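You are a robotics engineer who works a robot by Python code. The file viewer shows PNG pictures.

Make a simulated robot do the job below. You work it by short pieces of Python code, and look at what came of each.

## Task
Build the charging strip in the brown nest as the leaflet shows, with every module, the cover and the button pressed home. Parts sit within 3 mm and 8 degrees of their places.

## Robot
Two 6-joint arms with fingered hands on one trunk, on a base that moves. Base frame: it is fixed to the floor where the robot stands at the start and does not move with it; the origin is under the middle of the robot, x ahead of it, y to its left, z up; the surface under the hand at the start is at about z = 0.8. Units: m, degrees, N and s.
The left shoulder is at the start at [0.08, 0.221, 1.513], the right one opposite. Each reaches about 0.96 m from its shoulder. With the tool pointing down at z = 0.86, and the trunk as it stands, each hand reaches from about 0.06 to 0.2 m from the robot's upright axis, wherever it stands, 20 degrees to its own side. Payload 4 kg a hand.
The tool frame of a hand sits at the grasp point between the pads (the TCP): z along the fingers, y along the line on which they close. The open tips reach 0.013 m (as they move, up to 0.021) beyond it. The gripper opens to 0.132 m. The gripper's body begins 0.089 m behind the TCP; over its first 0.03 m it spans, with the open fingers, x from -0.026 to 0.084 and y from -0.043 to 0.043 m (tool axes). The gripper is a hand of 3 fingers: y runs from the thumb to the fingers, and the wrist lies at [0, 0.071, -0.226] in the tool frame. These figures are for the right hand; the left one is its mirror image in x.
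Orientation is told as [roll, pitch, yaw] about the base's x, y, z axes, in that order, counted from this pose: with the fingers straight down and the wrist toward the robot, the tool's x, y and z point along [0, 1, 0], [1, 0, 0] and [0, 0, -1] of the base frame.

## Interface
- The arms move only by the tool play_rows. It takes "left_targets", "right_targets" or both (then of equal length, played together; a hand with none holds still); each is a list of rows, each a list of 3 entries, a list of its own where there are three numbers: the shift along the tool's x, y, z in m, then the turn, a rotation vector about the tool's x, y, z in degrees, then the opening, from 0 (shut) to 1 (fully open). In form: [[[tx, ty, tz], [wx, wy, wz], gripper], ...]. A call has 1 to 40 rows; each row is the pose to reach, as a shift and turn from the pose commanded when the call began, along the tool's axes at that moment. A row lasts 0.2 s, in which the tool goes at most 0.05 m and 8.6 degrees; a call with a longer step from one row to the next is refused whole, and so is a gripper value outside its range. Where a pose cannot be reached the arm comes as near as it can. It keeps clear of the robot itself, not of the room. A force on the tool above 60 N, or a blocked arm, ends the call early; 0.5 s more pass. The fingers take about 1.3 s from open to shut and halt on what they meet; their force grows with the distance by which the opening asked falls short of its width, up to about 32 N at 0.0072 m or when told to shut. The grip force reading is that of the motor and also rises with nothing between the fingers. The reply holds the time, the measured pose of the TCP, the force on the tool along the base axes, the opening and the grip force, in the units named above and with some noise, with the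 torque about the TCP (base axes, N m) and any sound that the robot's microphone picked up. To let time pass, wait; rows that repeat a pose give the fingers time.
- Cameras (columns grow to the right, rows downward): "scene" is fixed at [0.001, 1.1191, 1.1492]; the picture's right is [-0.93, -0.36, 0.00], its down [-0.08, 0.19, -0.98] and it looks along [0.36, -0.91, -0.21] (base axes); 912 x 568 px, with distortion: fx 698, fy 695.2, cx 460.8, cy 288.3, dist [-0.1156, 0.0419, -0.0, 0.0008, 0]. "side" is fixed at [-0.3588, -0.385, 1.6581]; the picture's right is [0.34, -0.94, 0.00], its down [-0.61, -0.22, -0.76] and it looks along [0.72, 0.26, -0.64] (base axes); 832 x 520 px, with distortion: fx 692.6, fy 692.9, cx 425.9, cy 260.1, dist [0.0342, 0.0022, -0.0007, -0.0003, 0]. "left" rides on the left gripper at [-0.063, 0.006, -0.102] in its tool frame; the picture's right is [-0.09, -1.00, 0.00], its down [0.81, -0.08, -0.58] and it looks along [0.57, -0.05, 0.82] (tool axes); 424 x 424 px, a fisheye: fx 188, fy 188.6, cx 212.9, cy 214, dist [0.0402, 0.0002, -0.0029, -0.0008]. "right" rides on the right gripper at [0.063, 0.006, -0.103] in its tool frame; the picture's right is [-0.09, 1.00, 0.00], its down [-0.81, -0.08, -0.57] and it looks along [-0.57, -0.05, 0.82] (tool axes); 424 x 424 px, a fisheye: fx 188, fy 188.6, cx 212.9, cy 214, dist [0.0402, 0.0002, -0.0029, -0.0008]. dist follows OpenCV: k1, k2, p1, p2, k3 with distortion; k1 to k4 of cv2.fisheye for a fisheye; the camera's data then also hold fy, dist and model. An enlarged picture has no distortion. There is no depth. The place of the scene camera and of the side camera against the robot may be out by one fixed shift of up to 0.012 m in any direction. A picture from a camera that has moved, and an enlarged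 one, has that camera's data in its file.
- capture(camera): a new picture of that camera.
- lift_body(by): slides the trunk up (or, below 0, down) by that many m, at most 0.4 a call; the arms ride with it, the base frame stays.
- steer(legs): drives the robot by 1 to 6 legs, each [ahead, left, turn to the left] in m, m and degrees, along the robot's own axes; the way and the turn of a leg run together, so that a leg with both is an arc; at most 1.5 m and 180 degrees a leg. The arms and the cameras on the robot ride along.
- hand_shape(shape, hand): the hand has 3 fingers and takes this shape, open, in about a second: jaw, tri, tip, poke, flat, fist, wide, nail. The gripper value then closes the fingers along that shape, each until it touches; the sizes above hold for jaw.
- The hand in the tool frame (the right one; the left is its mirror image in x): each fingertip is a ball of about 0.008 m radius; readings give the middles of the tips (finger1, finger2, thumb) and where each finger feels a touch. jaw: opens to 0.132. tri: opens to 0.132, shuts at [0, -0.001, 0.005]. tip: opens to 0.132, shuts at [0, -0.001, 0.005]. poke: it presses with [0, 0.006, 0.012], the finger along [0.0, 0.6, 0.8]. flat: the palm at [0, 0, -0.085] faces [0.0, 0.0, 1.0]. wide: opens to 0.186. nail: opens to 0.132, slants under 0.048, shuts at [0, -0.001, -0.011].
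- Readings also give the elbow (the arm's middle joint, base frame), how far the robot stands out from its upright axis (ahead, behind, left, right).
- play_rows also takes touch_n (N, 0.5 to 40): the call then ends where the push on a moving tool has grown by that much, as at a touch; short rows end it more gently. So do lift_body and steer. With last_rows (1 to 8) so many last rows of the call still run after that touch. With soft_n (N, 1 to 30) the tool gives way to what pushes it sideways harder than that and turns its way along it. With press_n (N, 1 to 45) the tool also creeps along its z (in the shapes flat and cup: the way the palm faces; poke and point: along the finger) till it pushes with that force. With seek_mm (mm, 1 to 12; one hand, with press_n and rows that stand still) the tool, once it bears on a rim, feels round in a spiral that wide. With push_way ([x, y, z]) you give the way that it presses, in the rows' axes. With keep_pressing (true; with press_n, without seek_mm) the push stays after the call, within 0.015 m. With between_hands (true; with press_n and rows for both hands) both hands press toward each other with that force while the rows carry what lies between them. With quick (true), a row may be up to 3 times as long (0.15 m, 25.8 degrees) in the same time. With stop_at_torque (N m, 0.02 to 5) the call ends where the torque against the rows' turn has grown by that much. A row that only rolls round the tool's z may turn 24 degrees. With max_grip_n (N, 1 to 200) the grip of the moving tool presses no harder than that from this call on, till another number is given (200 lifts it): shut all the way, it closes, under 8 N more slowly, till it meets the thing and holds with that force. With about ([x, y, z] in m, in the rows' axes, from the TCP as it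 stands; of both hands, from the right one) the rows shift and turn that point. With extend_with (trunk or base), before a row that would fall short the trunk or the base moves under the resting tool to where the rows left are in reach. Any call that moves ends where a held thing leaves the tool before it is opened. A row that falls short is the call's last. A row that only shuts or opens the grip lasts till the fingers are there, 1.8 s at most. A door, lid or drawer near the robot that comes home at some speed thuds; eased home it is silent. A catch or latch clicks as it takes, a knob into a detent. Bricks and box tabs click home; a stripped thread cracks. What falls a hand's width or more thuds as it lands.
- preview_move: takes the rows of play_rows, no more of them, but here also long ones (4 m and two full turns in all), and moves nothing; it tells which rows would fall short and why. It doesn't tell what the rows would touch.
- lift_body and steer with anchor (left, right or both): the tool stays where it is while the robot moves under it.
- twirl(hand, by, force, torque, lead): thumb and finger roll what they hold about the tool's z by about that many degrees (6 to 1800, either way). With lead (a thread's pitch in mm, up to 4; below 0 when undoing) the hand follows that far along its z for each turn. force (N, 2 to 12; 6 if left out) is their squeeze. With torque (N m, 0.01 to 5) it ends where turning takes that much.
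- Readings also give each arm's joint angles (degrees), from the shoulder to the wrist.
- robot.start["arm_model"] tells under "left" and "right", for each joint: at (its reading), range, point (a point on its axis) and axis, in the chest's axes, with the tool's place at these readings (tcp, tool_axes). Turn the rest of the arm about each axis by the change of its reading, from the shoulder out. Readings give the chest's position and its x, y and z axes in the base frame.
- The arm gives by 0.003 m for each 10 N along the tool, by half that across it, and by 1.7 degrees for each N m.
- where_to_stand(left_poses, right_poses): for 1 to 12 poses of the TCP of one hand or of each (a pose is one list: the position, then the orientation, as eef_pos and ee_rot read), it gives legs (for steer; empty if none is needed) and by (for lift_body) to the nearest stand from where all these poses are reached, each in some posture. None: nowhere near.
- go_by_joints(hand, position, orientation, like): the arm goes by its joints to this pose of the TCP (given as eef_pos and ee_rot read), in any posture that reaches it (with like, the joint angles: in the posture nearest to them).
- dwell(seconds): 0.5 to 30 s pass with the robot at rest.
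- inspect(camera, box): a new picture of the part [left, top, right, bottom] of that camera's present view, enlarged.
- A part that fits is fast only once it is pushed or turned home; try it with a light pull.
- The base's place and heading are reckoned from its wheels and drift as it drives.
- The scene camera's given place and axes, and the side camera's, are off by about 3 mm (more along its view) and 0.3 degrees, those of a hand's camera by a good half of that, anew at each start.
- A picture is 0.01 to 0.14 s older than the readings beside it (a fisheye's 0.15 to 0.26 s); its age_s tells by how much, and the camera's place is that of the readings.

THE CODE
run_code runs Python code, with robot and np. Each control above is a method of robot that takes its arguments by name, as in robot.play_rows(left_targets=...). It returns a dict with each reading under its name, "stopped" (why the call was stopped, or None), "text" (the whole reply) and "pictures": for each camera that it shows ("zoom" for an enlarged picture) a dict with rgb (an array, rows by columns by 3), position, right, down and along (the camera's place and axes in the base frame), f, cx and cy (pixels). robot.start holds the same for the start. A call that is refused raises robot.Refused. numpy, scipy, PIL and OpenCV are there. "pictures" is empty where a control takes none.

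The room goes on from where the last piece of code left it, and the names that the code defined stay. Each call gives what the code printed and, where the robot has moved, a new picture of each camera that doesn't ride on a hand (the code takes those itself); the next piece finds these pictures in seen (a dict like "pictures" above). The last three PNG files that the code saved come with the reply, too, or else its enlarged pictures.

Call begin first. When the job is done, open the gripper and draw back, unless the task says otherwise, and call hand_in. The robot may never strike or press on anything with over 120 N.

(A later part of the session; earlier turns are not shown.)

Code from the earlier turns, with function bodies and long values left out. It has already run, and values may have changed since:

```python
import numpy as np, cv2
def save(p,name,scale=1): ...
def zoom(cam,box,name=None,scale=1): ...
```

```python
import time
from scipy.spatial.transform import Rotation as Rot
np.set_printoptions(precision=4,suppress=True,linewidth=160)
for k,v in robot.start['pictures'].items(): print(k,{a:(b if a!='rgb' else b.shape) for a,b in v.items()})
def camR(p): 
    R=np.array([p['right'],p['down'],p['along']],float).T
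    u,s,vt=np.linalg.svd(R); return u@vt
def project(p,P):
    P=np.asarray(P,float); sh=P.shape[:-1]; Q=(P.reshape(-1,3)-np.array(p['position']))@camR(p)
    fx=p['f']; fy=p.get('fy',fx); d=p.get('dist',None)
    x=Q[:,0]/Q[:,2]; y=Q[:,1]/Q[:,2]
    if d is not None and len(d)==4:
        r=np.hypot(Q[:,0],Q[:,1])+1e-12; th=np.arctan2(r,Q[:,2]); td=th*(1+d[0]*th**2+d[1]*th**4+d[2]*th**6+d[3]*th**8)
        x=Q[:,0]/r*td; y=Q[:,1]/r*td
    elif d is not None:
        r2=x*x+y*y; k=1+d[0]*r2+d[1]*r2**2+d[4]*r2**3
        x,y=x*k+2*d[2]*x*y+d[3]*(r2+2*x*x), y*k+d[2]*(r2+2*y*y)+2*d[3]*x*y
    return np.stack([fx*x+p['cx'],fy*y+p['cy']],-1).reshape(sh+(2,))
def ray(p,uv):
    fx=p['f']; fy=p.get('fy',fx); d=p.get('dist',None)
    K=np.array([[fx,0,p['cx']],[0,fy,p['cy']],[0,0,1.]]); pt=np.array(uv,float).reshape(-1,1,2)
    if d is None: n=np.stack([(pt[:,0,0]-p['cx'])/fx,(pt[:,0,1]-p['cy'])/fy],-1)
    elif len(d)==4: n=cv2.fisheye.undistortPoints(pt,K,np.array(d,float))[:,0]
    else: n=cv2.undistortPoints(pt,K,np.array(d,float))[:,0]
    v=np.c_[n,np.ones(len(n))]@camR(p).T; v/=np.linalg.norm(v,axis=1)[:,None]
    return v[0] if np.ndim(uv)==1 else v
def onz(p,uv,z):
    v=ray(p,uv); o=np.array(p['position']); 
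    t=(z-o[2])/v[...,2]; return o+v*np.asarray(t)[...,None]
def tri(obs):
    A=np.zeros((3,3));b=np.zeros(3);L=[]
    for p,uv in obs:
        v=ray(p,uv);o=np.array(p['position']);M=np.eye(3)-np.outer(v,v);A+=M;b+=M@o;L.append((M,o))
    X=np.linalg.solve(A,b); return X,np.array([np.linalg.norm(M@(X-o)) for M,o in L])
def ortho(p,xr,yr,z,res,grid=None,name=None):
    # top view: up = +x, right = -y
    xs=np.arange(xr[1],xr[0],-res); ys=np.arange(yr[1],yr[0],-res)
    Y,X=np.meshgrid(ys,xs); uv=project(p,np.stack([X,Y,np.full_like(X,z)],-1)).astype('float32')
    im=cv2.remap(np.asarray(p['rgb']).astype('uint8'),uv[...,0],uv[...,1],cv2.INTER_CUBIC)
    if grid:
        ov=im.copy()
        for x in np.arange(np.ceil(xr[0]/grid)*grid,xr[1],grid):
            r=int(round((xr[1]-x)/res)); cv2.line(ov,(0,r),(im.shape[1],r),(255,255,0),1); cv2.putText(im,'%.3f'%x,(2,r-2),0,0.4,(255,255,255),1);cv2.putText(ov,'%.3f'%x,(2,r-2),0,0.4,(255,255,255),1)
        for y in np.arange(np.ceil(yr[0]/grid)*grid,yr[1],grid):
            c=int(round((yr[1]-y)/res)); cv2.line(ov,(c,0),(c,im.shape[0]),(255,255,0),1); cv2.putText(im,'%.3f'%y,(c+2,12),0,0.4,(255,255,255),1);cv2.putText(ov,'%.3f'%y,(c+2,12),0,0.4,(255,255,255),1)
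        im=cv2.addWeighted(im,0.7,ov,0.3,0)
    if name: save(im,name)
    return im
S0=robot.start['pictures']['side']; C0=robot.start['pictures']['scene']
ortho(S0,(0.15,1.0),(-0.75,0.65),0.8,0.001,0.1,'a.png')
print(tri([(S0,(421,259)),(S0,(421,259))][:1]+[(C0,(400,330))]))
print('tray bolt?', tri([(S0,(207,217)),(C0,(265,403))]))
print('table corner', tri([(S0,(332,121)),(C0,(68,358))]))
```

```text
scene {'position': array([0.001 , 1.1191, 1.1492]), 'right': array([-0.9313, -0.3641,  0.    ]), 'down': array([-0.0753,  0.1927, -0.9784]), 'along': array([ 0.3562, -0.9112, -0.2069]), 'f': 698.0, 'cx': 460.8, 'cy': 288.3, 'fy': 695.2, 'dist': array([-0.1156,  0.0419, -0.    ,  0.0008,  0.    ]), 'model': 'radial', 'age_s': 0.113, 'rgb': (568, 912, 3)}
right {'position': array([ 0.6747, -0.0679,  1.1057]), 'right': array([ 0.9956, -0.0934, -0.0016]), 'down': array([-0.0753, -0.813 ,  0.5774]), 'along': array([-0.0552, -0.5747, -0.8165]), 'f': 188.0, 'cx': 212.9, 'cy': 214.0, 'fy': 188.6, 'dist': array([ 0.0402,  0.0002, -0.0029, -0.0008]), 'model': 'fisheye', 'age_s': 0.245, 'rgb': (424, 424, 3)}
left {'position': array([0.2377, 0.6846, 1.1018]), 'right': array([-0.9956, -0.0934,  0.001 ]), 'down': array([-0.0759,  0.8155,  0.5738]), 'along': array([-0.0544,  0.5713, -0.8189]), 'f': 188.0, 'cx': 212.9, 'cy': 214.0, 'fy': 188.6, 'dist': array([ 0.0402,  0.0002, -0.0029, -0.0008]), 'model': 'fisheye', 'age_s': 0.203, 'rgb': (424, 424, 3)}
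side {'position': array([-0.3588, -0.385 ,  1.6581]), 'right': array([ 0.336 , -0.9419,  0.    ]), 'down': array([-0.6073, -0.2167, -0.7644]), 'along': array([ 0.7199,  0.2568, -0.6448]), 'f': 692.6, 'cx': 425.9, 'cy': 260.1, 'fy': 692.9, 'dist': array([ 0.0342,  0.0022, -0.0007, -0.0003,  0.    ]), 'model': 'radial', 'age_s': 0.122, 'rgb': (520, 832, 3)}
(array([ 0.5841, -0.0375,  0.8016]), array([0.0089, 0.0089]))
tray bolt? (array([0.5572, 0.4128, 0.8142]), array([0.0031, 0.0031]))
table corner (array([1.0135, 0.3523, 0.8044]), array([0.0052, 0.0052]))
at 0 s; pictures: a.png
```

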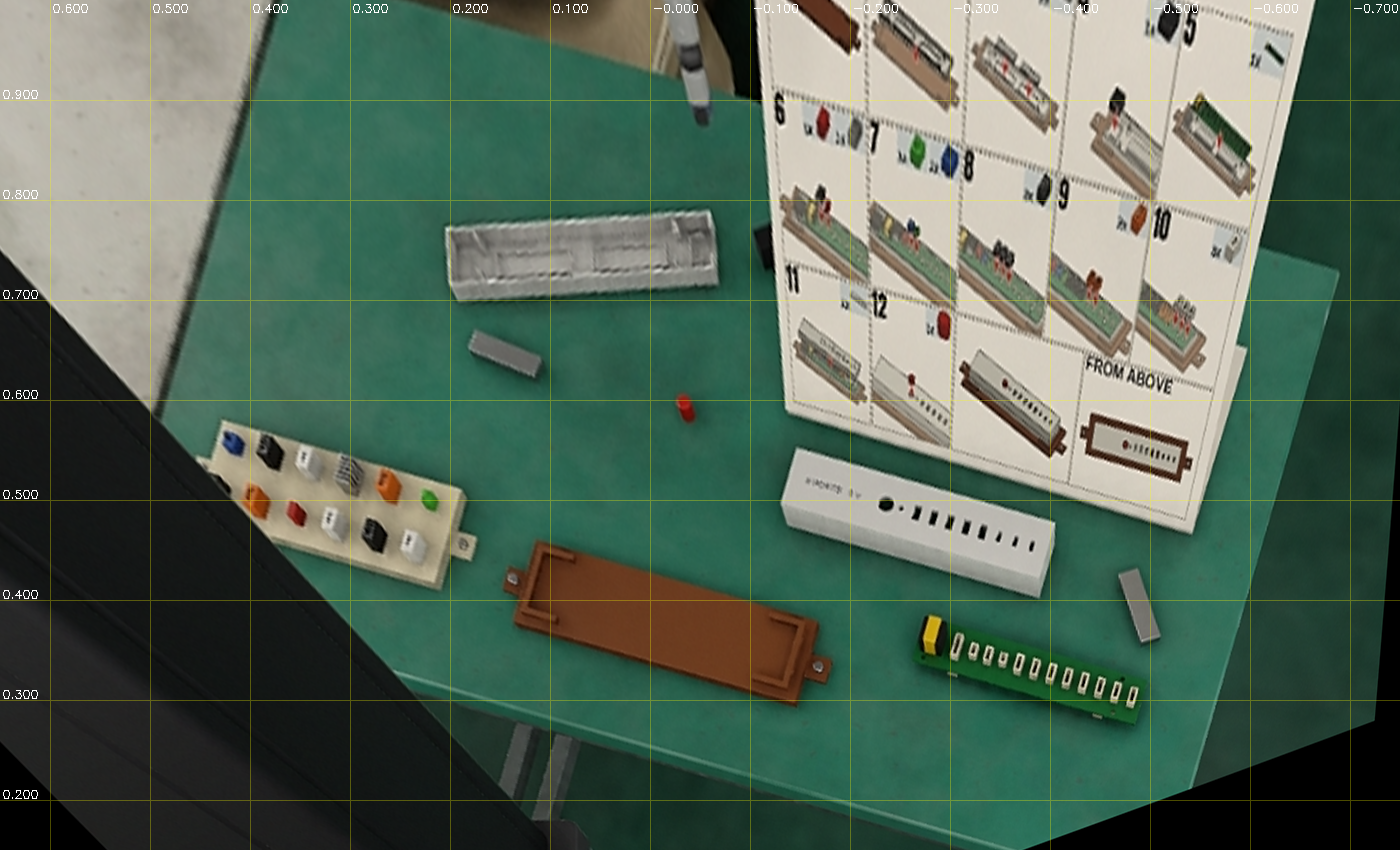

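```python
a=np.hstack([robot.start['pictures']['left']['rgb'],robot.start['pictures']['right']['rgb']]); save(a,'a.png',1.6)
zoom('scene',[320,265,460,352],'b.png',1.2)
r=robot.inspect(camera='right',box=[150,150,300,300]); z=r['pictures']['zoom']; save(z,'c.png'); print({k:(v if k!='rgb' else v.shape) for k,v in z.items()}); print(r['text'])
```

```text
{'position': array([ 0.6747, -0.0679,  1.1057]), 'right': array([ 0.9956, -0.0934, -0.0016]), 'down': array([-0.0753, -0.813 ,  0.5774]), 'along': array([-0.0552, -0.5747, -0.8165]), 'f': 471.0, 'cx': 174.1, 'cy': 177.5, 'age_s': 0.245, 'rgb': (424, 424, 3)}
2.51 times; it has an f, cx and cy of its own
at 0 s; pictures: a.png, b.png, c.png
```

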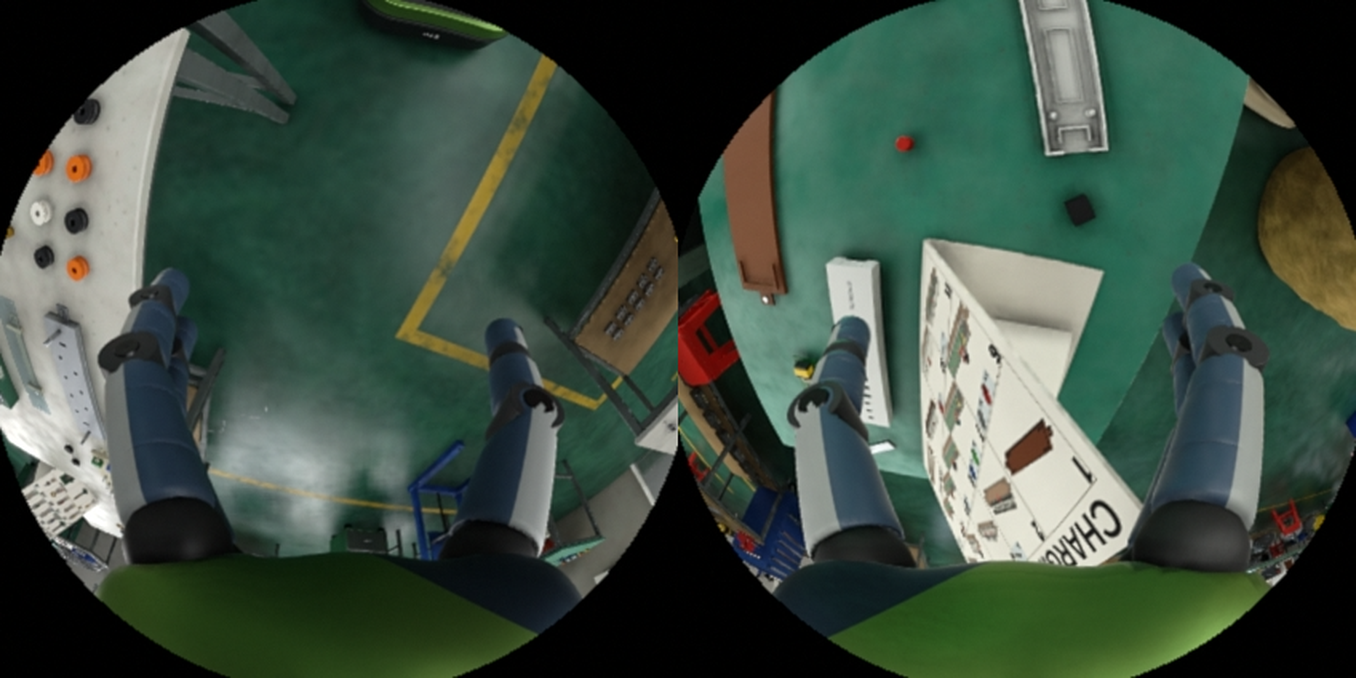

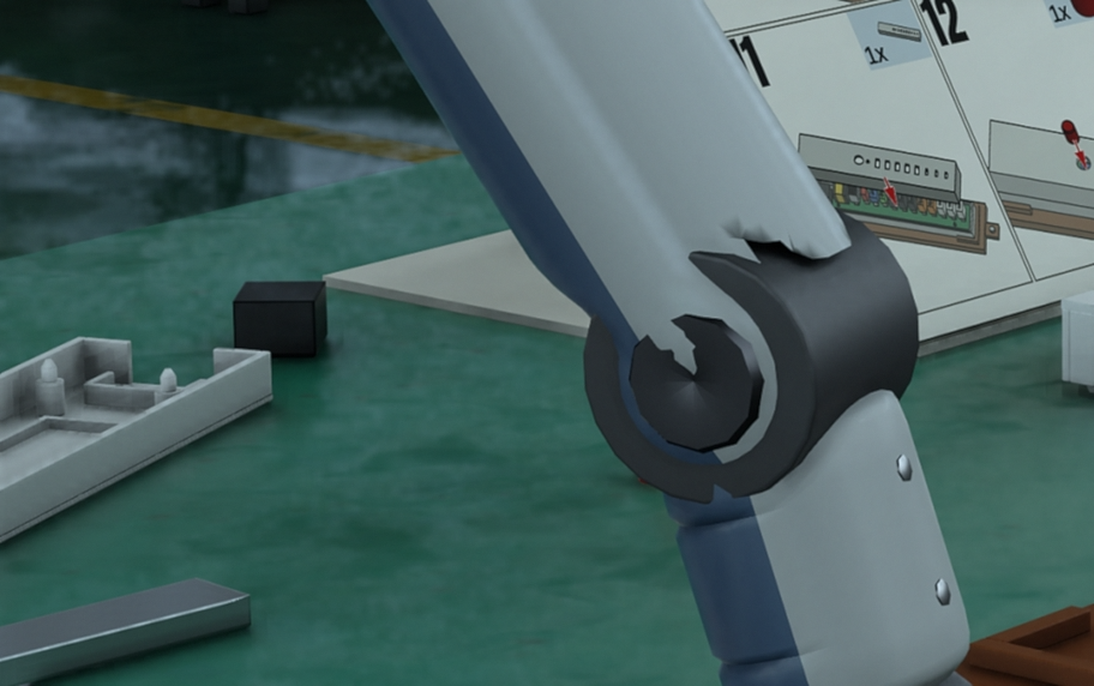

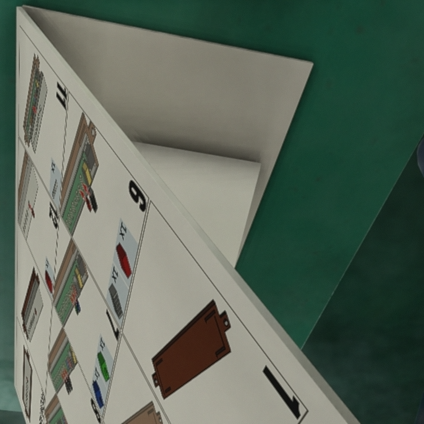

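```python
from scipy.optimize import least_squares
AM=robot.start['arm_model']
R0=np.array([[0,1,0],[1,0,0],[0,0,-1.]]).T
def rpy2R(rpy): return Rot.from_euler('xyz',rpy,degrees=True).as_matrix()@R0
def R2rpy(R): return Rot.from_matrix(R@R0.T).as_euler('xyz',degrees=True)
def Ryaw(y): return rpy2R([0,0,y])
def rod(a,t):
    K=np.array([[0,-a[2],a[1]],[a[2],0,-a[0]],[-a[1],a[0],0]]); return np.eye(3)+np.sin(t)*K+(1-np.cos(t))*K@K
JI=[0,1,3,4,5,6]
def fk(h,q,pts=False):
    m=AM[h]; R=np.eye(3); t=np.zeros(3); P=[]
    for i in JI:
        a=np.array(m['axis'][i]); a=a/np.linalg.norm(a); p=np.array(m['point'][i]); P.append(R@p+t)
        Ri=rod(a,np.radians(q[i]-m['at'][i])); t=t+R@(p-Ri@p); R=R@Ri
    pos=R@np.array(m['tcp'])+t; Rt=R@np.array(m['tool_axes']).T
    return (pos,Rt,np.array(P)) if pts else (pos,Rt)
CH=np.array([0.0049,0.0016,1.5121])
def ik(h,pos,R,q0,dz=0,chest=None):
    ch=(CH if chest is None else np.array(chest))+np.array([0,0,dz]); rg=np.array(AM[h]['range'])[JI]
    def full(x): q=np.zeros(7); q[JI]=x; return q
    def f(x):
        p,Rt=fk(h,full(x)); return np.r_[p+ch-pos,0.3*Rot.from_matrix(Rt@R.T).as_rotvec()]
    x0=np.clip(np.array(q0,float)[JI],rg[:,0]+.1,rg[:,1]-.1)
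    s=least_squares(f,x0,bounds=(rg[:,0],rg[:,1]),max_nfev=40,x_scale=30)
    return full(s.x),np.linalg.norm(s.fun)
def iks(h,pos,R,dz=0):
    out=[]
    for q5 in (-120,-40,40,120):
        for q6 in (-60,60):
            for q7 in (-100,100):
                q,e=ik(h,pos,R,[0,30,0,60,q5,q6,q7],dz)
                if e<2e-3 and not any(np.abs(q-o).max()<3 for o in out): out.append(q)
    return out
# leaflet
A=onz(S0,(472,273),0.802); B=onz(S0,(695,378),0.802); print(A,B)
u=(B-A)/np.linalg.norm(B-A)
for X,uv in ((A,(527,117)),(B,(774,199))):
    v=ray(S0,uv);o=S0['position']; t=((X-o)@u)/(v@u); print('top',o+v*t)
t0=time.time()
for yaw in range(-180,180,45):
    print(yaw,[np.round(q[JI]).astype(int).tolist() for q in iks('left',np.array([0.378,-0.015,0.84]),Ryaw(yaw-16))])
print(time.time()-t0)
```

```text
[ 0.5908 -0.1381  0.802 ] [ 0.4671 -0.544   0.802 ]
top [ 0.7391 -0.1833  1.0596]
top [ 0.5794 -0.5782  1.0813]
-180 [[-43, -9, 94, -23, -50, -143], [-43, -9, 94, 157, 50, 37]]
-135 [[-49, -3, 87, -40, -78, -96], [-49, -3, 87, 140, 78, 84]]
-90 [[-48, 6, 77, -34, -104, -61], [-48, 6, 77, 146, 104, 119]]
-45 []
0 []
45 [[-29, 6, 77, 35, -104, 61], [-29, 6, 77, -145, 104, -119]]
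90 [[-28, -3, 87, -140, 78, -84], [-28, -3, 87, 40, -78, 96]]
135 [[-34, -9, 94, 23, -50, 143], [-34, -9, 94, -157, 50, -37]]
4.121301174163818
at 0 s; pictures: none, as the robot has not moved
```

```python
def ikA(h,pos,R,dz=0):
    best=None
    sh=CH+np.array(AM[h]['point'][1]); az=np.degrees(np.arctan2(pos[1]-sh[1],pos[0]-sh[0]))
    rel=(np.degrees(np.arctan2(R[1,1],R[0,1]))-az+180)%360-180
    q1=az if h=='left' else -az
    for s in (1,-1):
        q,e=ik(h,np.array(pos,float),R,[q1,25,0,55,0,-80,s*rel*0.9],dz)
        if best is None or e<best[1]: best=(q,e)
        if e<1e-3: break
    return best
def show(h,name,pos,yaw,dzs=(0.075,0,-0.1,-0.2)):
    s=f'{h} {name} z={pos[2]} yaw={yaw}: '
    for dz in dzs:
        q,e=ikA(h,pos,Ryaw(yaw),dz); s+=f' | {dz}: '+(str(np.round(q[JI]).astype(int).tolist()) if e<1e-3 else 'no(%.0f)'%(e*1000))
    print(s)
for z in (0.84,0.90):
  for nm,xy in (('nestL',(0.40,0.06)),('nestR',(0.345,-0.13)),('trayN',(0.45,0.24)),('trayF',(0.55,0.42))):
    show('left',nm,[*xy,z],-16)
for z in (0.84,):
  for nm,xy in (('nestL',(0.41,0.1)),('nestR',(0.345,-0.13)),('trayN',(0.45,0.24)),('trayF',(0.55,0.42)),('board',(0.33,-0.38)),('cover',(0.47,-0.26))):
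    show('right',nm,[*xy,z],164); show('right',nm,[*xy,z],-16)
for h in ('left','right'):
  for yaw in (4,184): show(h,'shell',[0.74,0.07,0.81],yaw)
```

```text
left nestL z=0.84 yaw=-16:  | 0.075: [-25, 14, 54, 6, -107, 9] | 0: no(31) | -0.1: no(107) | -0.2: no(171)
left nestR z=0.84 yaw=-16:  | 0.075: [-48, 37, 13, 20, -86, 24] | 0: [-48, 21, 56, 22, -111, 34] | -0.1: no(63) | -0.2: no(131)
left trayN z=0.84 yaw=-16:  | 0.075: [0, 16, 50, -10, -105, -15] | 0: no(24) | -0.1: no(100) | -0.2: no(164)
left trayF z=0.84 yaw=-16:  | 0.075: no(41) | 0: [19, 46, 12, -21, -92, -29] | -0.1: no(24) | -0.2: no(78)
left nestL z=0.9 yaw=-16:  | 0.075: no(19) | 0: no(79) | -0.1: no(147) | -0.2: no(206)
left nestR z=0.9 yaw=-16:  | 0.075: [-48, 22, 52, 21, -108, 33] | 0: no(32) | -0.1: no(105) | -0.2: no(167)
left trayN z=0.9 yaw=-16:  | 0.075: no(12) | 0: no(71) | -0.1: no(140) | -0.2: no(199)
left trayF z=0.9 yaw=-16:  | 0.075: no(9) | 0: [19, 33, 48, -23, -113, -38] | -0.1: no(65) | -0.2: no(96)
right nestL z=0.84 yaw=164:  | 0.075: [-53, 14, 53, -44, -59, -91] | 0: [-53, 9, 74, 141, 71, 78] | -0.1: [-53, 7, 92, -37, -84, -113] | -0.2: [-53, 10, 105, -37, -97, -122]
right nestL z=0.84 yaw=-16:  | 0.075: [-37, 38, 12, 32, -79, 39] | 0: [-37, 21, 56, 32, -102, 53] | -0.1: no(12) | -0.2: no(73)
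right nestR z=0.84 yaw=164:  | 0.075: [-30, -19, 88, -39, -47, -113] | 0: [-30, -23, 104, -33, -56, -122] | -0.1: [-30, -24, 122, -29, -70, -131] | -0.2: [-30, -21, 137, -27, -86, -140]
right nestR z=0.84 yaw=-16:  | 0.075: [-12, -2, 73, 18, -107, 28] | 0: no(19) | -0.1: no(81) | -0.2: no(134)
right trayN z=0.84 yaw=164:  | 0.075: no(44) | 0: no(1) | -0.1: [-58, 31, 58, -39, -79, -102] | -0.2: [-58, 31, 74, -38, -92, -112]
right trayN z=0.84 yaw=-16:  | 0.075: no(76) | 0: no(37) | -0.1: [-45, 46, 30, 35, -97, 59] | -0.2: [-45, 42, 56, 38, -114, 72]
right trayF z=0.84 yaw=164:  | 0.075: no(186) | 0: no(148) | -0.1: no(106) | -0.2: no(74)
right trayF z=0.84 yaw=-16:  | 0.075: no(213) | 0: no(178) | -0.1: no(139) | -0.2: no(109)
right board z=0.84 yaw=164:  | 0.075: [38, -18, 88, 25, -35, 142] | 0: [38, -22, 104, 19, -46, 149] | -0.1: [38, -24, 122, 16, -61, 155] | -0.2: [38, -20, 137, 14, -79, 160]
right board z=0.84 yaw=-16:  | 0.075: [29, 2, 68, -9, -110, -13] | 0: no(36) | -0.1: no(103) | -0.2: no(160)
right cover z=0.84 yaw=164:  | 0.075: [4, -4, 76, -15, -33, -158] | 0: [3, -8, 93, -11, -46, -162] | -0.1: [3, -9, 110, -9, -62, -166] | -0.2: [3, -5, 124, -8, -79, -169]
right cover z=0.84 yaw=-16:  | 0.075: [7, 21, 42, 6, -103, 8] | 0: no(23) | -0.1: no(104) | -0.2: no(172)
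left shell z=0.81 yaw=4:  | 0.075: no(170) | 0: no(132) | -0.1: no(90) | -0.2: no(58)
left shell z=0.81 yaw=184:  | 0.075: no(95) | 0: no(48) | -0.1: [-15, 46, 25, -21, -35, -148] | -0.2: [-15, 39, 56, -14, -57, -158]
right shell z=0.81 yaw=4:  | 0.075: no(199) | 0: no(162) | -0.1: no(121) | -0.2: no(90)
right shell z=0.81 yaw=184:  | 0.075: no(126) | 0: no(81) | -0.1: no(30) | -0.2: [-26, 52, 31, -19, -47, -150]
at 0 s; pictures: none, as the robot has not moved
```

```python
ST=dict(robot.start); GRIP={'left':1.0,'right':1.0}; LOG=[]
def upd(r):
    for k,v in r.items():
        if k!='pictures': ST[k]=v
    LOG.append({k:v for k,v in r.items() if k!='pictures'})
    if r.get('stopped'): print('STOPPED:',r['stopped'])
    for l in r['text'].split('\n'):
        if any(w in l.lower() for w in ('sound','click','thud','heard','short','crack','touch:','seek','left the')): print('  >>',l)
    return r
def pose(h): return np.array(ST[h+'_eef_pos'],float),rpy2R(ST[h+'_ee_rot'])
def st(h):
    print(h,np.array(ST[h+'_eef_pos']),ST[h+'_ee_rot'],'F',ST[h+'_force'],'M',ST[h+'_moment'],'op',ST[h+'_opening'],'gf',ST[h+'_grasp_force'],'q',ST[h+'_joint angles'],'ch',ST['chest position'])
def rows_from(h,poses,grips=None):
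    p0,Rr=pose(h); rows=[]
    for i,(p,R) in enumerate(poses):
        rows.append([(Rr.T@(np.array(p)-p0)).tolist(),Rot.from_matrix(Rr.T@R).as_rotvec(degrees=True).tolist(),float(GRIP[h] if grips is None else grips[i])])
    return rows
def play(h,rows,**kw):
    r=robot.play_rows(**{h+'_targets':rows},**kw); GRIP[h]=rows[-1][2]; return upd(r)
def line(p0,Ra,p1,Rb,step=0.03,astep=6):
    rv=Rot.from_matrix(Ra.T@Rb).as_rotvec(); n=int(max(1,np.ceil(np.linalg.norm(p1-p0)/step),np.ceil(np.degrees(np.linalg.norm(rv))/astep)))
    return [(p0+(p1-p0)*i/n,Ra@Rot.from_rotvec(rv*i/n).as_matrix()) for i in range(1,n+1)]
def follow(h,poses,**kw):
    r=None
    for i in range(0,len(poses),38):
        r=play(h,rows_from(h,poses[i:i+38]),**kw)
        if r['stopped']: break
    return r
def move(h,p,R=None,step=0.03,astep=6,**kw):
    p0,Ra=pose(h); return follow(h,line(p0,Ra,np.array(p,float),Ra if R is None else R,step,astep),**kw)
r=robot.play_rows(right_targets=[[[0.03*i,0,0],[0,0,0],1] for i in (1,2,3)]); upd(r); print(r['text']); print(r['pictures'].keys())
for i in range(5):
    r=upd(robot.dwell(seconds=0.5)); st('right')
```

```text
>> right hand out of reach, approached as far as the arm can: row 1 (row 1: joint 5 at its end (1 is at the shoulder); short by 0.011 m and 0.0 degrees)
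time_s: 0.9
left_eef_pos: [0.2298, 0.7474, 1.0005]
left_ee_rot: [0.0, 0.1, 0.0]
left_force: [0.2, 0.0, 0.0]
left_moment: [0.03, 0.0, -0.01]
left_opening: 0.132
left_grasp_force: 0.1
left_shape: jaw
left_fingertips: [[-0.0118, 0.0751, 0.004], [0.0121, 0.0741, 0.0052], [-0.0003, -0.075, 0.0048]]
left_joint angles: [67.5, 30.9, 0.0, 68.5, -39.6, -111.6, -78.5]
left_elbow: [0.1678, 0.4279, 1.2126]
right_eef_pos: [0.6666, -0.112, 1.0025]
right_ee_rot: [0.0, 0.1, 0.0]
right_force: [-0.8, 0.2, -0.1]
right_moment: [0.02, 0.0, 0.01]
right_opening: 0.1322
right_grasp_force: 0.0
right_shape: jaw
right_fingertips: [[0.0118, 0.0734, 0.0051], [-0.0113, 0.0735, 0.0045], [-0.0002, -0.0747, 0.0041]]
right_joint angles: [-9.4, 60.9, 0.0, 12.8, 6.5, -113.0, 9.8]
right_elbow: [0.421, -0.1645, 1.3639]
right hand out of reach, approached as far as the arm can: row 1 (row 1: joint 5 at its end (1 is at the shoulder); short by 0.011 m and 0.0 degrees)
right joints allow a turn about the tool's z of: [10.0, -30.0]
trunk travel left (down, up): [-0.765, 0.075]
robot x, y, heading: [-0.0006, -0.0008, -0.3]
stands out: [0.797, 0.29, 0.795, 0.301]
chest position: [0.0048, 0.0014, 1.5117]
chest axes: [[1.0, 0.0, -0.0028], [0.0, 1.0, -0.0015], [0.0028, 0.0015, 1.0]]
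dict_keys([])
right [ 0.6666 -0.1115  1.0025] [0.0, 0.1, 0.0] F [0.8, 0.3, 0.8] M [-0.01, -0.03, -0.02] op 0.1322 gf 0.0 q [-9.4, 60.9, 0.0, 12.8, 6.5, -113.1, 9.8] ch [0.0049, 0.0019, 1.5117]
right [ 0.6666 -0.1118  1.0024] [0.0, 0.1, 0.0] F [0.0, -0.8, 0.4] M [0.02, -0.01, 0.02] op 0.1322 gf 0.1 q [-9.4, 60.9, 0.0, 12.8, 6.5, -113.1, 9.8] ch [0.0049, 0.0017, 1.5117]
right [ 0.6666 -0.1118  1.0024] [0.0, 0.1, 0.0] F [0.3, -0.5, 0.1] M [0.0, 0.01, -0.01] op 0.1322 gf 0.1 q [-9.4, 60.9, 0.0, 12.8, 6.5, -113.1, 9.8] ch [0.0049, 0.0017, 1.5117]
right [ 0.6666 -0.1118  1.0024] [0.0, 0.1, 0.0] F [-0.1, -0.3, 0.4] M [-0.02, -0.01, 0.04] op 0.1322 gf 0.0 q [-9.4, 60.9, 0.0, 12.8, 6.5, -113.1, 9.8] ch [0.0049, 0.0017, 1.5117]
right [ 0.6666 -0.1118  1.0024] [0.0, 0.1, 0.0] F [0.0, 0.9, -1.0] M [0.0, -0.01, -0.01] op 0.1322 gf 0.1 q [-9.4, 60.9, 0.0, 12.8, 6.5, -113.1, 9.8] ch [0.0049, 0.0017, 1.5117]
at 4 s; pictures: scene, side
```

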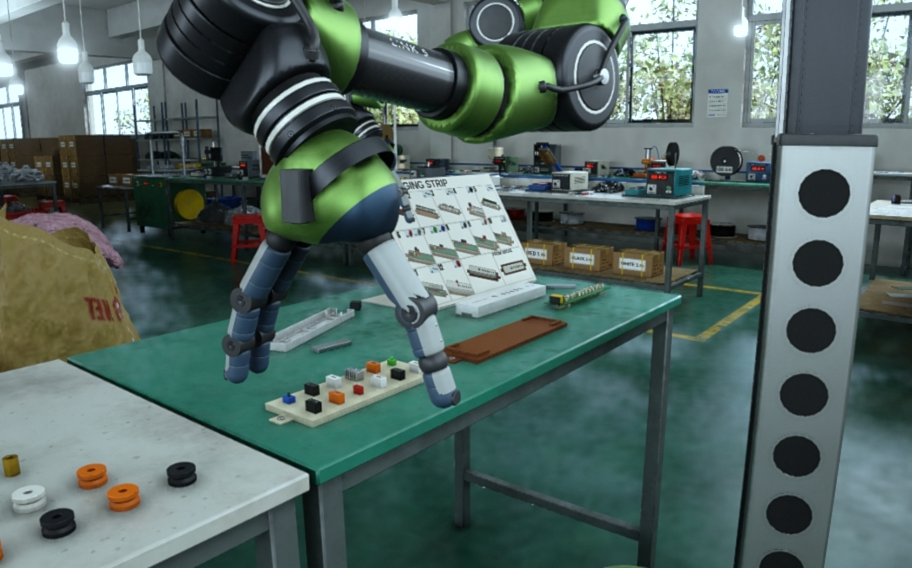

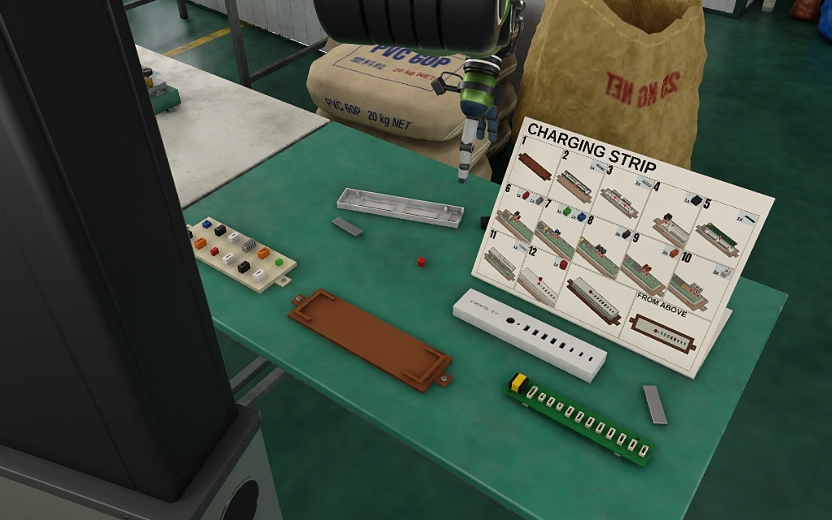

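```python
def chest(): return np.array(ST['chest position'],float),np.array(ST['chest axes'],float).T
def fkw(h,q,pts=False):
    c,Rc=chest(); o=fk(h,q,True)
    return (c+Rc@o[0],Rc@o[1],c+o[2]@Rc.T) if pts else (c+Rc@o[0],Rc@o[1])
def ikw(h,p,R,q0=None,dz=0):
    c,Rc=chest(); pl=Rc.T@(np.array(p)-c-np.array([0,0,dz]))+CH
    if q0 is None: return ikA(h,pl,Rc.T@R)
    return ik(h,pl,Rc.T@R,q0)
def qnow(h): return np.array(ST[h+'_joint angles'],float)
def jpath(h,qs,step=0.03,astep=6):
    qs=[qnow(h)]+[np.array(q,float) for q in qs]; out=[]; pl,Rl=fkw(h,qs[0]); Q=[]
    for a,b in zip(qs[:-1],qs[1:]):
        for s in np.linspace(0,1,300)[1:]:
            q=a+(b-a)*s; p,R=fkw(h,q)
            if np.linalg.norm(p-pl)>step or np.degrees(Rot.from_matrix(Rl.T@R).magnitude())>astep or s==1:
                out.append((p,R)); Q.append(q); pl,Rl=p,R
    return out,Q
print(fkw('right',qnow('right'))[0],pose('right')[0])
q1,e=ikw('right',[0.40,-0.05,0.95],Ryaw(164)); print(q1,e)
qa=np.array([-25,40,0,50,0,-100,0.])
P,Q=jpath('right',[qa,q1])
for (p,R),q in list(zip(P,Q))[::3]: print(p,R2rpy(R).round(0),fkw('right',q,True)[2][2])
```

```text
[ 0.6651 -0.1134  1.0045] [ 0.6666 -0.1118  1.0024]
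[ -37.2443   -9.7366    0.      112.7031  -31.7283  -78.2814 -127.1219] 2.354969674205131e-10
[ 0.6752 -0.0871  0.9942] [ 1. -5.  4.] [ 0.4104 -0.1525  1.3431]
[ 0.6893 -0.0052  0.9778] [  1. -19.  15.] [ 0.3669 -0.1219  1.2879]
[0.6821 0.0589 0.9803] [  0. -30.  25.] [ 0.3254 -0.1075  1.249 ]
[0.6554 0.0767 0.9654] [ -3. -34.  45.] [ 0.2941 -0.1148  1.2202]
[0.6195 0.0866 0.953 ] [ -8. -34.  66.] [ 0.2606 -0.1252  1.1951]
[0.5774 0.0864 0.9425] [-13. -32.  86.] [ 0.2257 -0.1386  1.174 ]
[0.5328 0.0751 0.9343] [-16. -27. 106.] [ 0.1898 -0.1551  1.1573]
[0.4892 0.0527 0.9296] [-16. -20. 123.] [ 0.1536 -0.1743  1.1452]
[0.45   0.0203 0.9304] [-12. -12. 139.] [ 0.1177 -0.1961  1.1377]
[ 0.4174 -0.0201  0.9389] [ -6.  -4. 154.] [ 0.0826 -0.2202  1.135 ]
at 4 s; pictures: none, as the robot has not moved
```

```python
r=follow('right',P); st('right'); print(r['text'].split('\n')[-8:])
```

```text
right [ 0.3974 -0.0508  0.9525] [-0.1, 0.2, 163.9] F [-0.2, 0.2, -0.1] M [-0.03, -0.01, 0.0] op 0.1322 gf 0.1 q [-37.2, -10.6, 0.0, 113.6, -31.9, -78.1, -126.9] ch [0.0013, 0.0035, 1.5129]
['right_joint angles: [-37.2, -10.6, 0.0, 113.6, -31.9, -78.1, -126.9]', 'right_elbow: [0.0565, -0.2376, 1.1417]', "right joints allow a turn about the tool's z of: [60.0, -30.0]", 'trunk travel left (down, up): [-0.765, 0.075]', 'robot x, y, heading: [-0.0006, -0.0008, -0.3]', 'stands out: [0.483, 0.29, 0.795, 0.319]', 'chest position: [0.0013, 0.0035, 1.5129]', 'chest axes: [[1.0, 0.0, -0.0012], [0.0, 1.0, -0.0016], [0.0012, 0.0016, 1.0]]']
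at 11 s; pictures: scene, side
```

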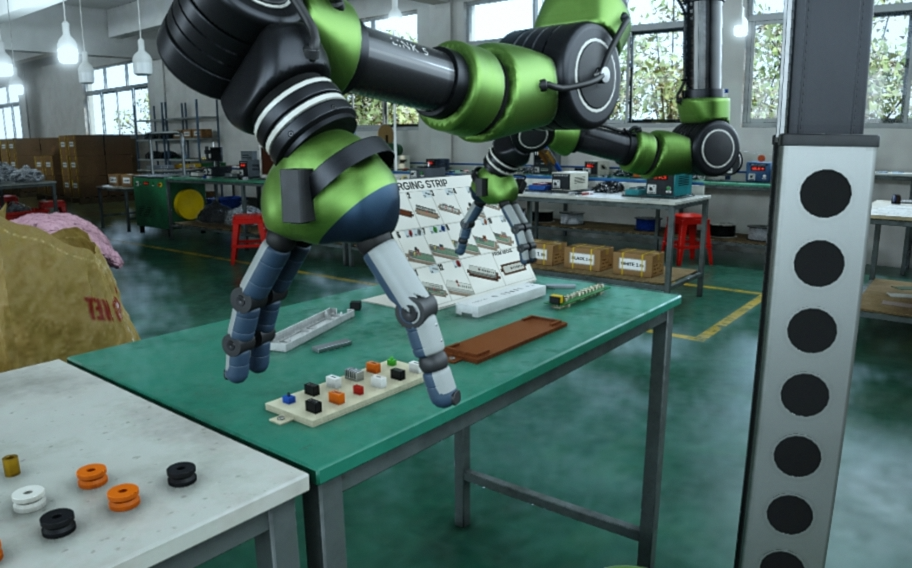

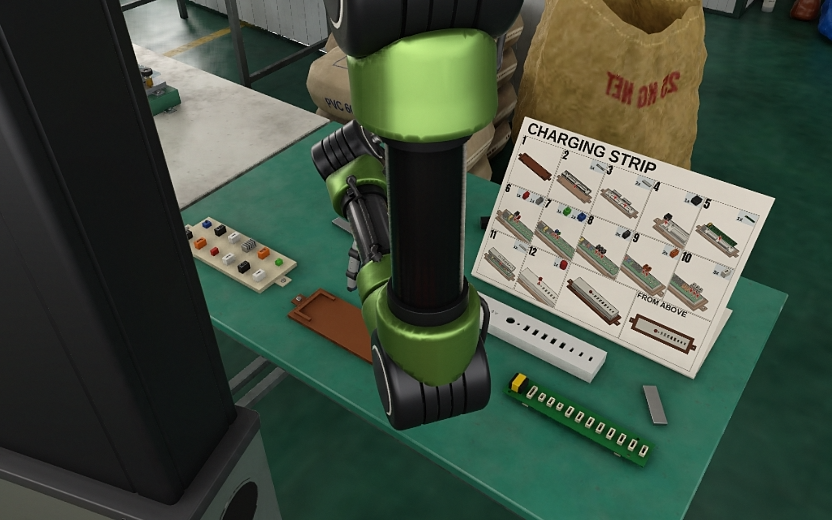

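```python
def grip(h,w,**kw):
    return play(h,[[[0,0,0],[0,0,0],float(np.clip(w/0.132,0,1))]],**kw)
def shape(h,s):
    r=upd(robot.hand_shape(shape=s,hand=h)); GRIP[h]=1.0; return r
def cap(c,name=None,scale=1):
    p=robot.capture(camera=c)['pictures'][c]
    if name: save(p,name,scale)
    return p
def box_at(cam,P,w,h=None,p=None):
    p=p or (cap(cam) if cam in('left','right') else robot.start['pictures'][cam])
    uv=project(p,np.array(P,float)); H,W=p['rgb'].shape[:2]; h=h or w*H/W
    l=np.clip(uv[0]-w/2,0,W-w); t=np.clip(uv[1]-h/2,0,H-h)
    return [round(l),round(t),round(l+w),round(t+h)]
def look(cam,P,w,name=None,scale=1,p=None):
    return zoom(cam,box_at(cam,P,w,p=p),name,scale)
ims=[];ims2=[]
for s in ('tip','tri','nail'):
    shape('right',s); grip('right',0.022); print(s,ST['right_fingertips'],ST['right_opening'])
    p,R=pose('right')
    z=look('scene',p+[0,0,0.03],150); ims.append(z['rgb'][:,230:680])
    z=look('right',p,120); ims2.append(z['rgb'])
save(np.hstack(ims),'a.png'); save(np.hstack(ims2),'b.png')
```

```text
tip [[0.0123, 0.0132, 0.0031], [-0.0121, 0.0131, 0.0028], [0.0001, -0.0113, 0.0006]] 0.02
tri [[0.0122, 0.018, 0.0047], [-0.0121, 0.0177, 0.0046], [0.0004, -0.0187, 0.0042]] 0.0208
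nail [[0.0115, 0.0194, -0.0105], [-0.0116, 0.0194, -0.0102], [0.0007, -0.02, -0.0118]] 0.0223
at 21 s; pictures: scene, side, a.png, b.png
```

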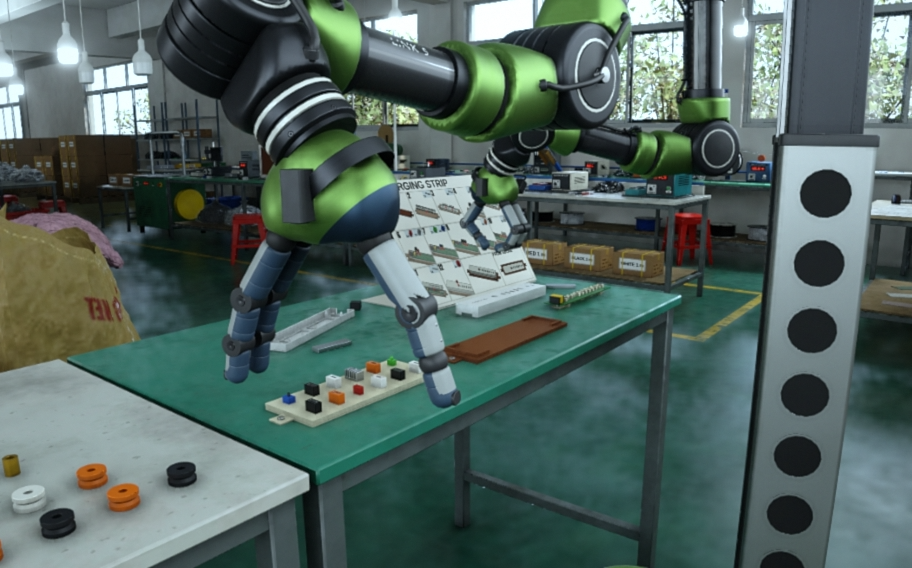

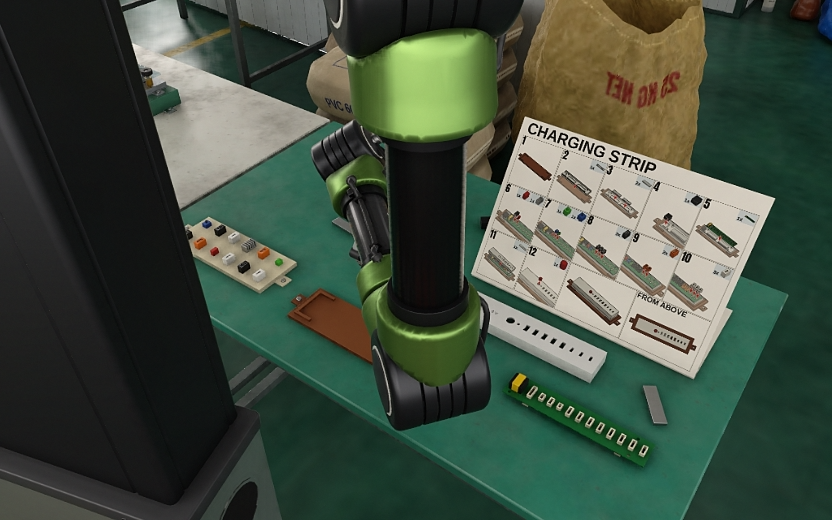

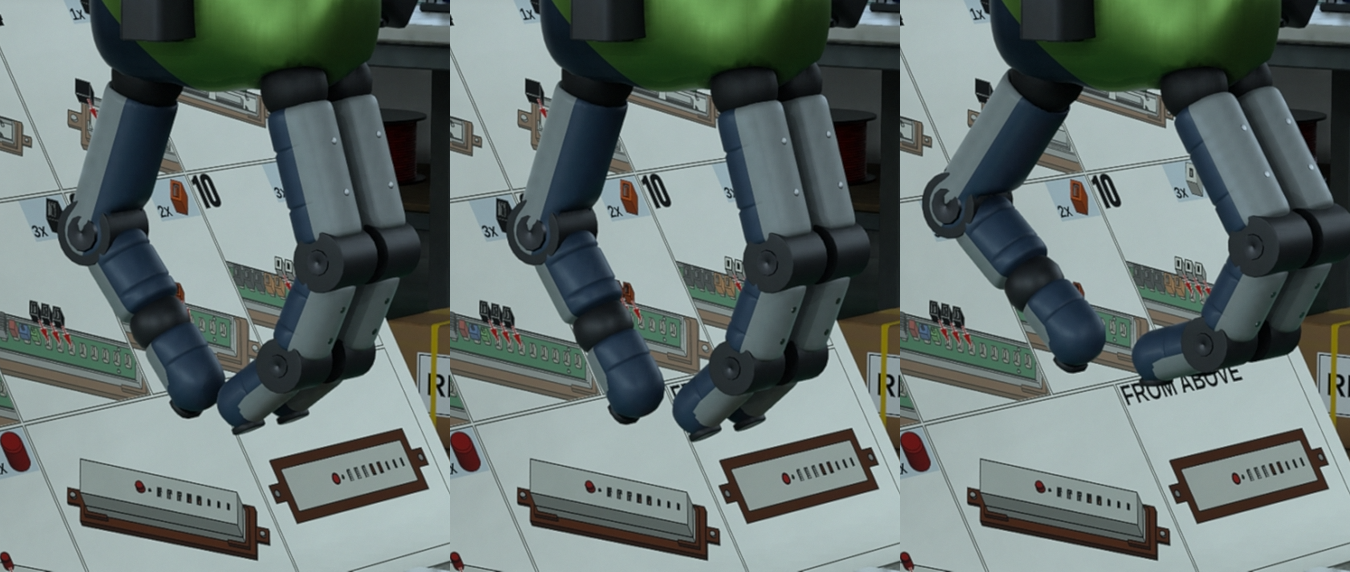

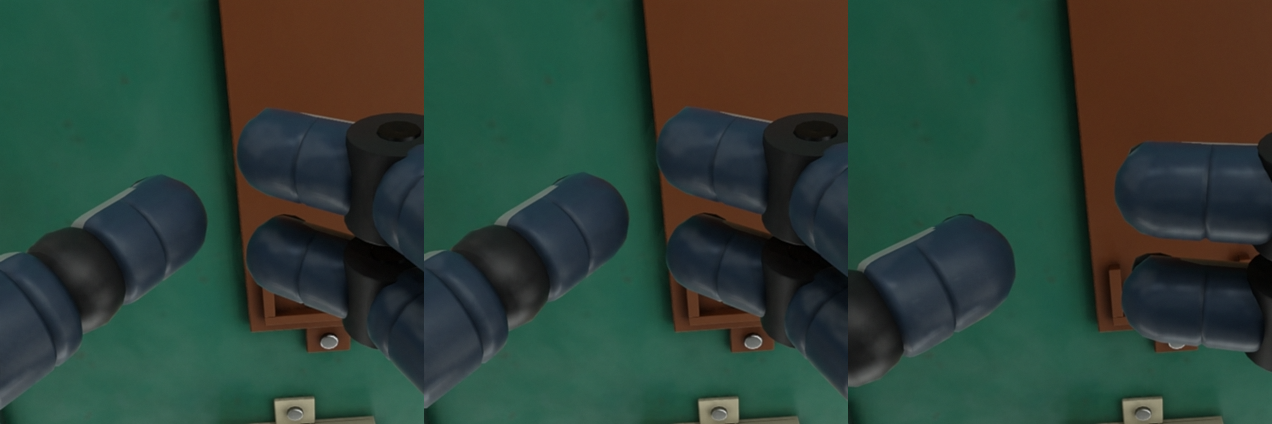

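```python
def hold(h,n=2,**kw): return play(h,[[[0,0,0],[0,0,0],GRIP[h]]]*n,**kw)
ims=[];ims2=[]
for s in ('jaw','tip','nail'):
    shape('right',s)
    for w in (0.08,0.06,0.045,0.03,0.02,0.01,0.0):
        grip('right',w); hold('right',3); print(s,w,ST['right_fingertips'],ST['right_opening'],ST['right_grasp_force'])
        if w==0.02:
            p,R=pose('right')
            z=look('scene',p+[0,0,0.03],150); ims.append(z['rgb'][:,230:680])
            z=look('right',p,120); ims2.append(z['rgb'])
save(np.hstack(ims),'a.png'); save(np.hstack(ims2),'b.png')
grip('right',0.132);
```

```text
jaw 0.08 [[0.0115, 0.0484, 0.0062], [-0.0114, 0.0482, 0.0064], [-0.0007, -0.0491, 0.0035]] 0.0802 0.2
jaw 0.06 [[0.0121, 0.0377, 0.005], [-0.012, 0.038, 0.0052], [0.0003, -0.0392, 0.0049]] 0.06 0.0
jaw 0.045 [[0.0125, 0.0297, 0.0053], [-0.0122, 0.0292, 0.0056], [-0.0007, -0.0325, 0.0047]] 0.0442 0.0
jaw 0.03 [[0.0123, 0.023, 0.0043], [-0.0117, 0.023, 0.0051], [-0.0007, -0.0246, 0.0034]] 0.0297 0.1
jaw 0.02 [[0.0129, 0.017, 0.0046], [-0.0121, 0.017, 0.006], [0.0004, -0.0186, 0.0042]] 0.0201 0.1
jaw 0.01 [[0.0116, 0.0132, 0.0048], [-0.0125, 0.0127, 0.0056], [0.0, -0.0142, 0.0045]] 0.009 0.1
jaw 0.0 [[0.0118, -0.0012, 0.0028], [-0.0117, -0.0017, 0.0032], [-0.0003, 0.0014, -0.0006]] 0.0 32.2
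tip 0.08 [[0.0119, 0.0477, 0.0061], [-0.0119, 0.0477, 0.0051], [-0.0009, -0.0493, 0.0036]] 0.08 0.1
tip 0.06 [[0.0117, 0.0377, 0.0054], [-0.0116, 0.0377, 0.005], [0.0003, -0.0383, 0.0037]] 0.0591 0.1
tip 0.045 [[0.0117, 0.0321, 0.0039], [-0.0121, 0.0311, 0.0045], [0.0008, -0.0319, 0.0043]] 0.0456 0.1
tip 0.03 [[0.0121, 0.0234, 0.0053], [-0.0115, 0.0237, 0.0041], [0.0012, -0.0238, 0.0036]] 0.029 0.1
tip 0.02 [[0.012, 0.0181, 0.0051], [-0.0125, 0.0182, 0.0048], [-0.0002, -0.0198, 0.0042]] 0.0194 0.1
tip 0.01 [[0.0119, 0.0128, 0.0053], [-0.0127, 0.0131, 0.0053], [-0.0003, -0.0129, 0.0038]] 0.0101 0.0
tip 0.0 [[0.0113, 0.0, 0.0021], [-0.0118, -0.0002, 0.0022], [0.0, 0.0019, -0.0009]] 0.0 32.2
nail 0.08 [[0.0123, 0.0473, 0.005], [-0.0124, 0.0482, 0.0048], [-0.0003, -0.049, 0.0049]] 0.0809 0.1
nail 0.06 [[0.0111, 0.0384, -0.0032], [-0.0122, 0.0383, -0.0028], [-0.0002, -0.0396, -0.0023]] 0.0605 0.1
nail 0.045 [[0.0122, 0.0308, -0.0108], [-0.0119, 0.0308, -0.0114], [0.0, -0.0307, -0.0118]] 0.0448 0.0
nail 0.03 [[0.0126, 0.0229, -0.0107], [-0.0113, 0.0225, -0.0104], [0.0006, -0.0242, -0.0111]] 0.03 0.1
nail 0.02 [[0.0124, 0.018, -0.0109], [-0.0113, 0.0182, -0.0113], [0.0003, -0.0194, -0.0117]] 0.0203 0.0
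nail 0.01 [[0.0113, 0.0131, -0.0107], [-0.0116, 0.0136, -0.0118], [-0.0004, -0.0138, -0.0121]] 0.0102 0.1
nail 0.0 [[0.0119, 0.003, -0.0112], [-0.0123, 0.0035, -0.0105], [0.0007, -0.0021, -0.014]] 0.0 32.0
at 66 s; pictures: scene, side, a.png, b.png
```

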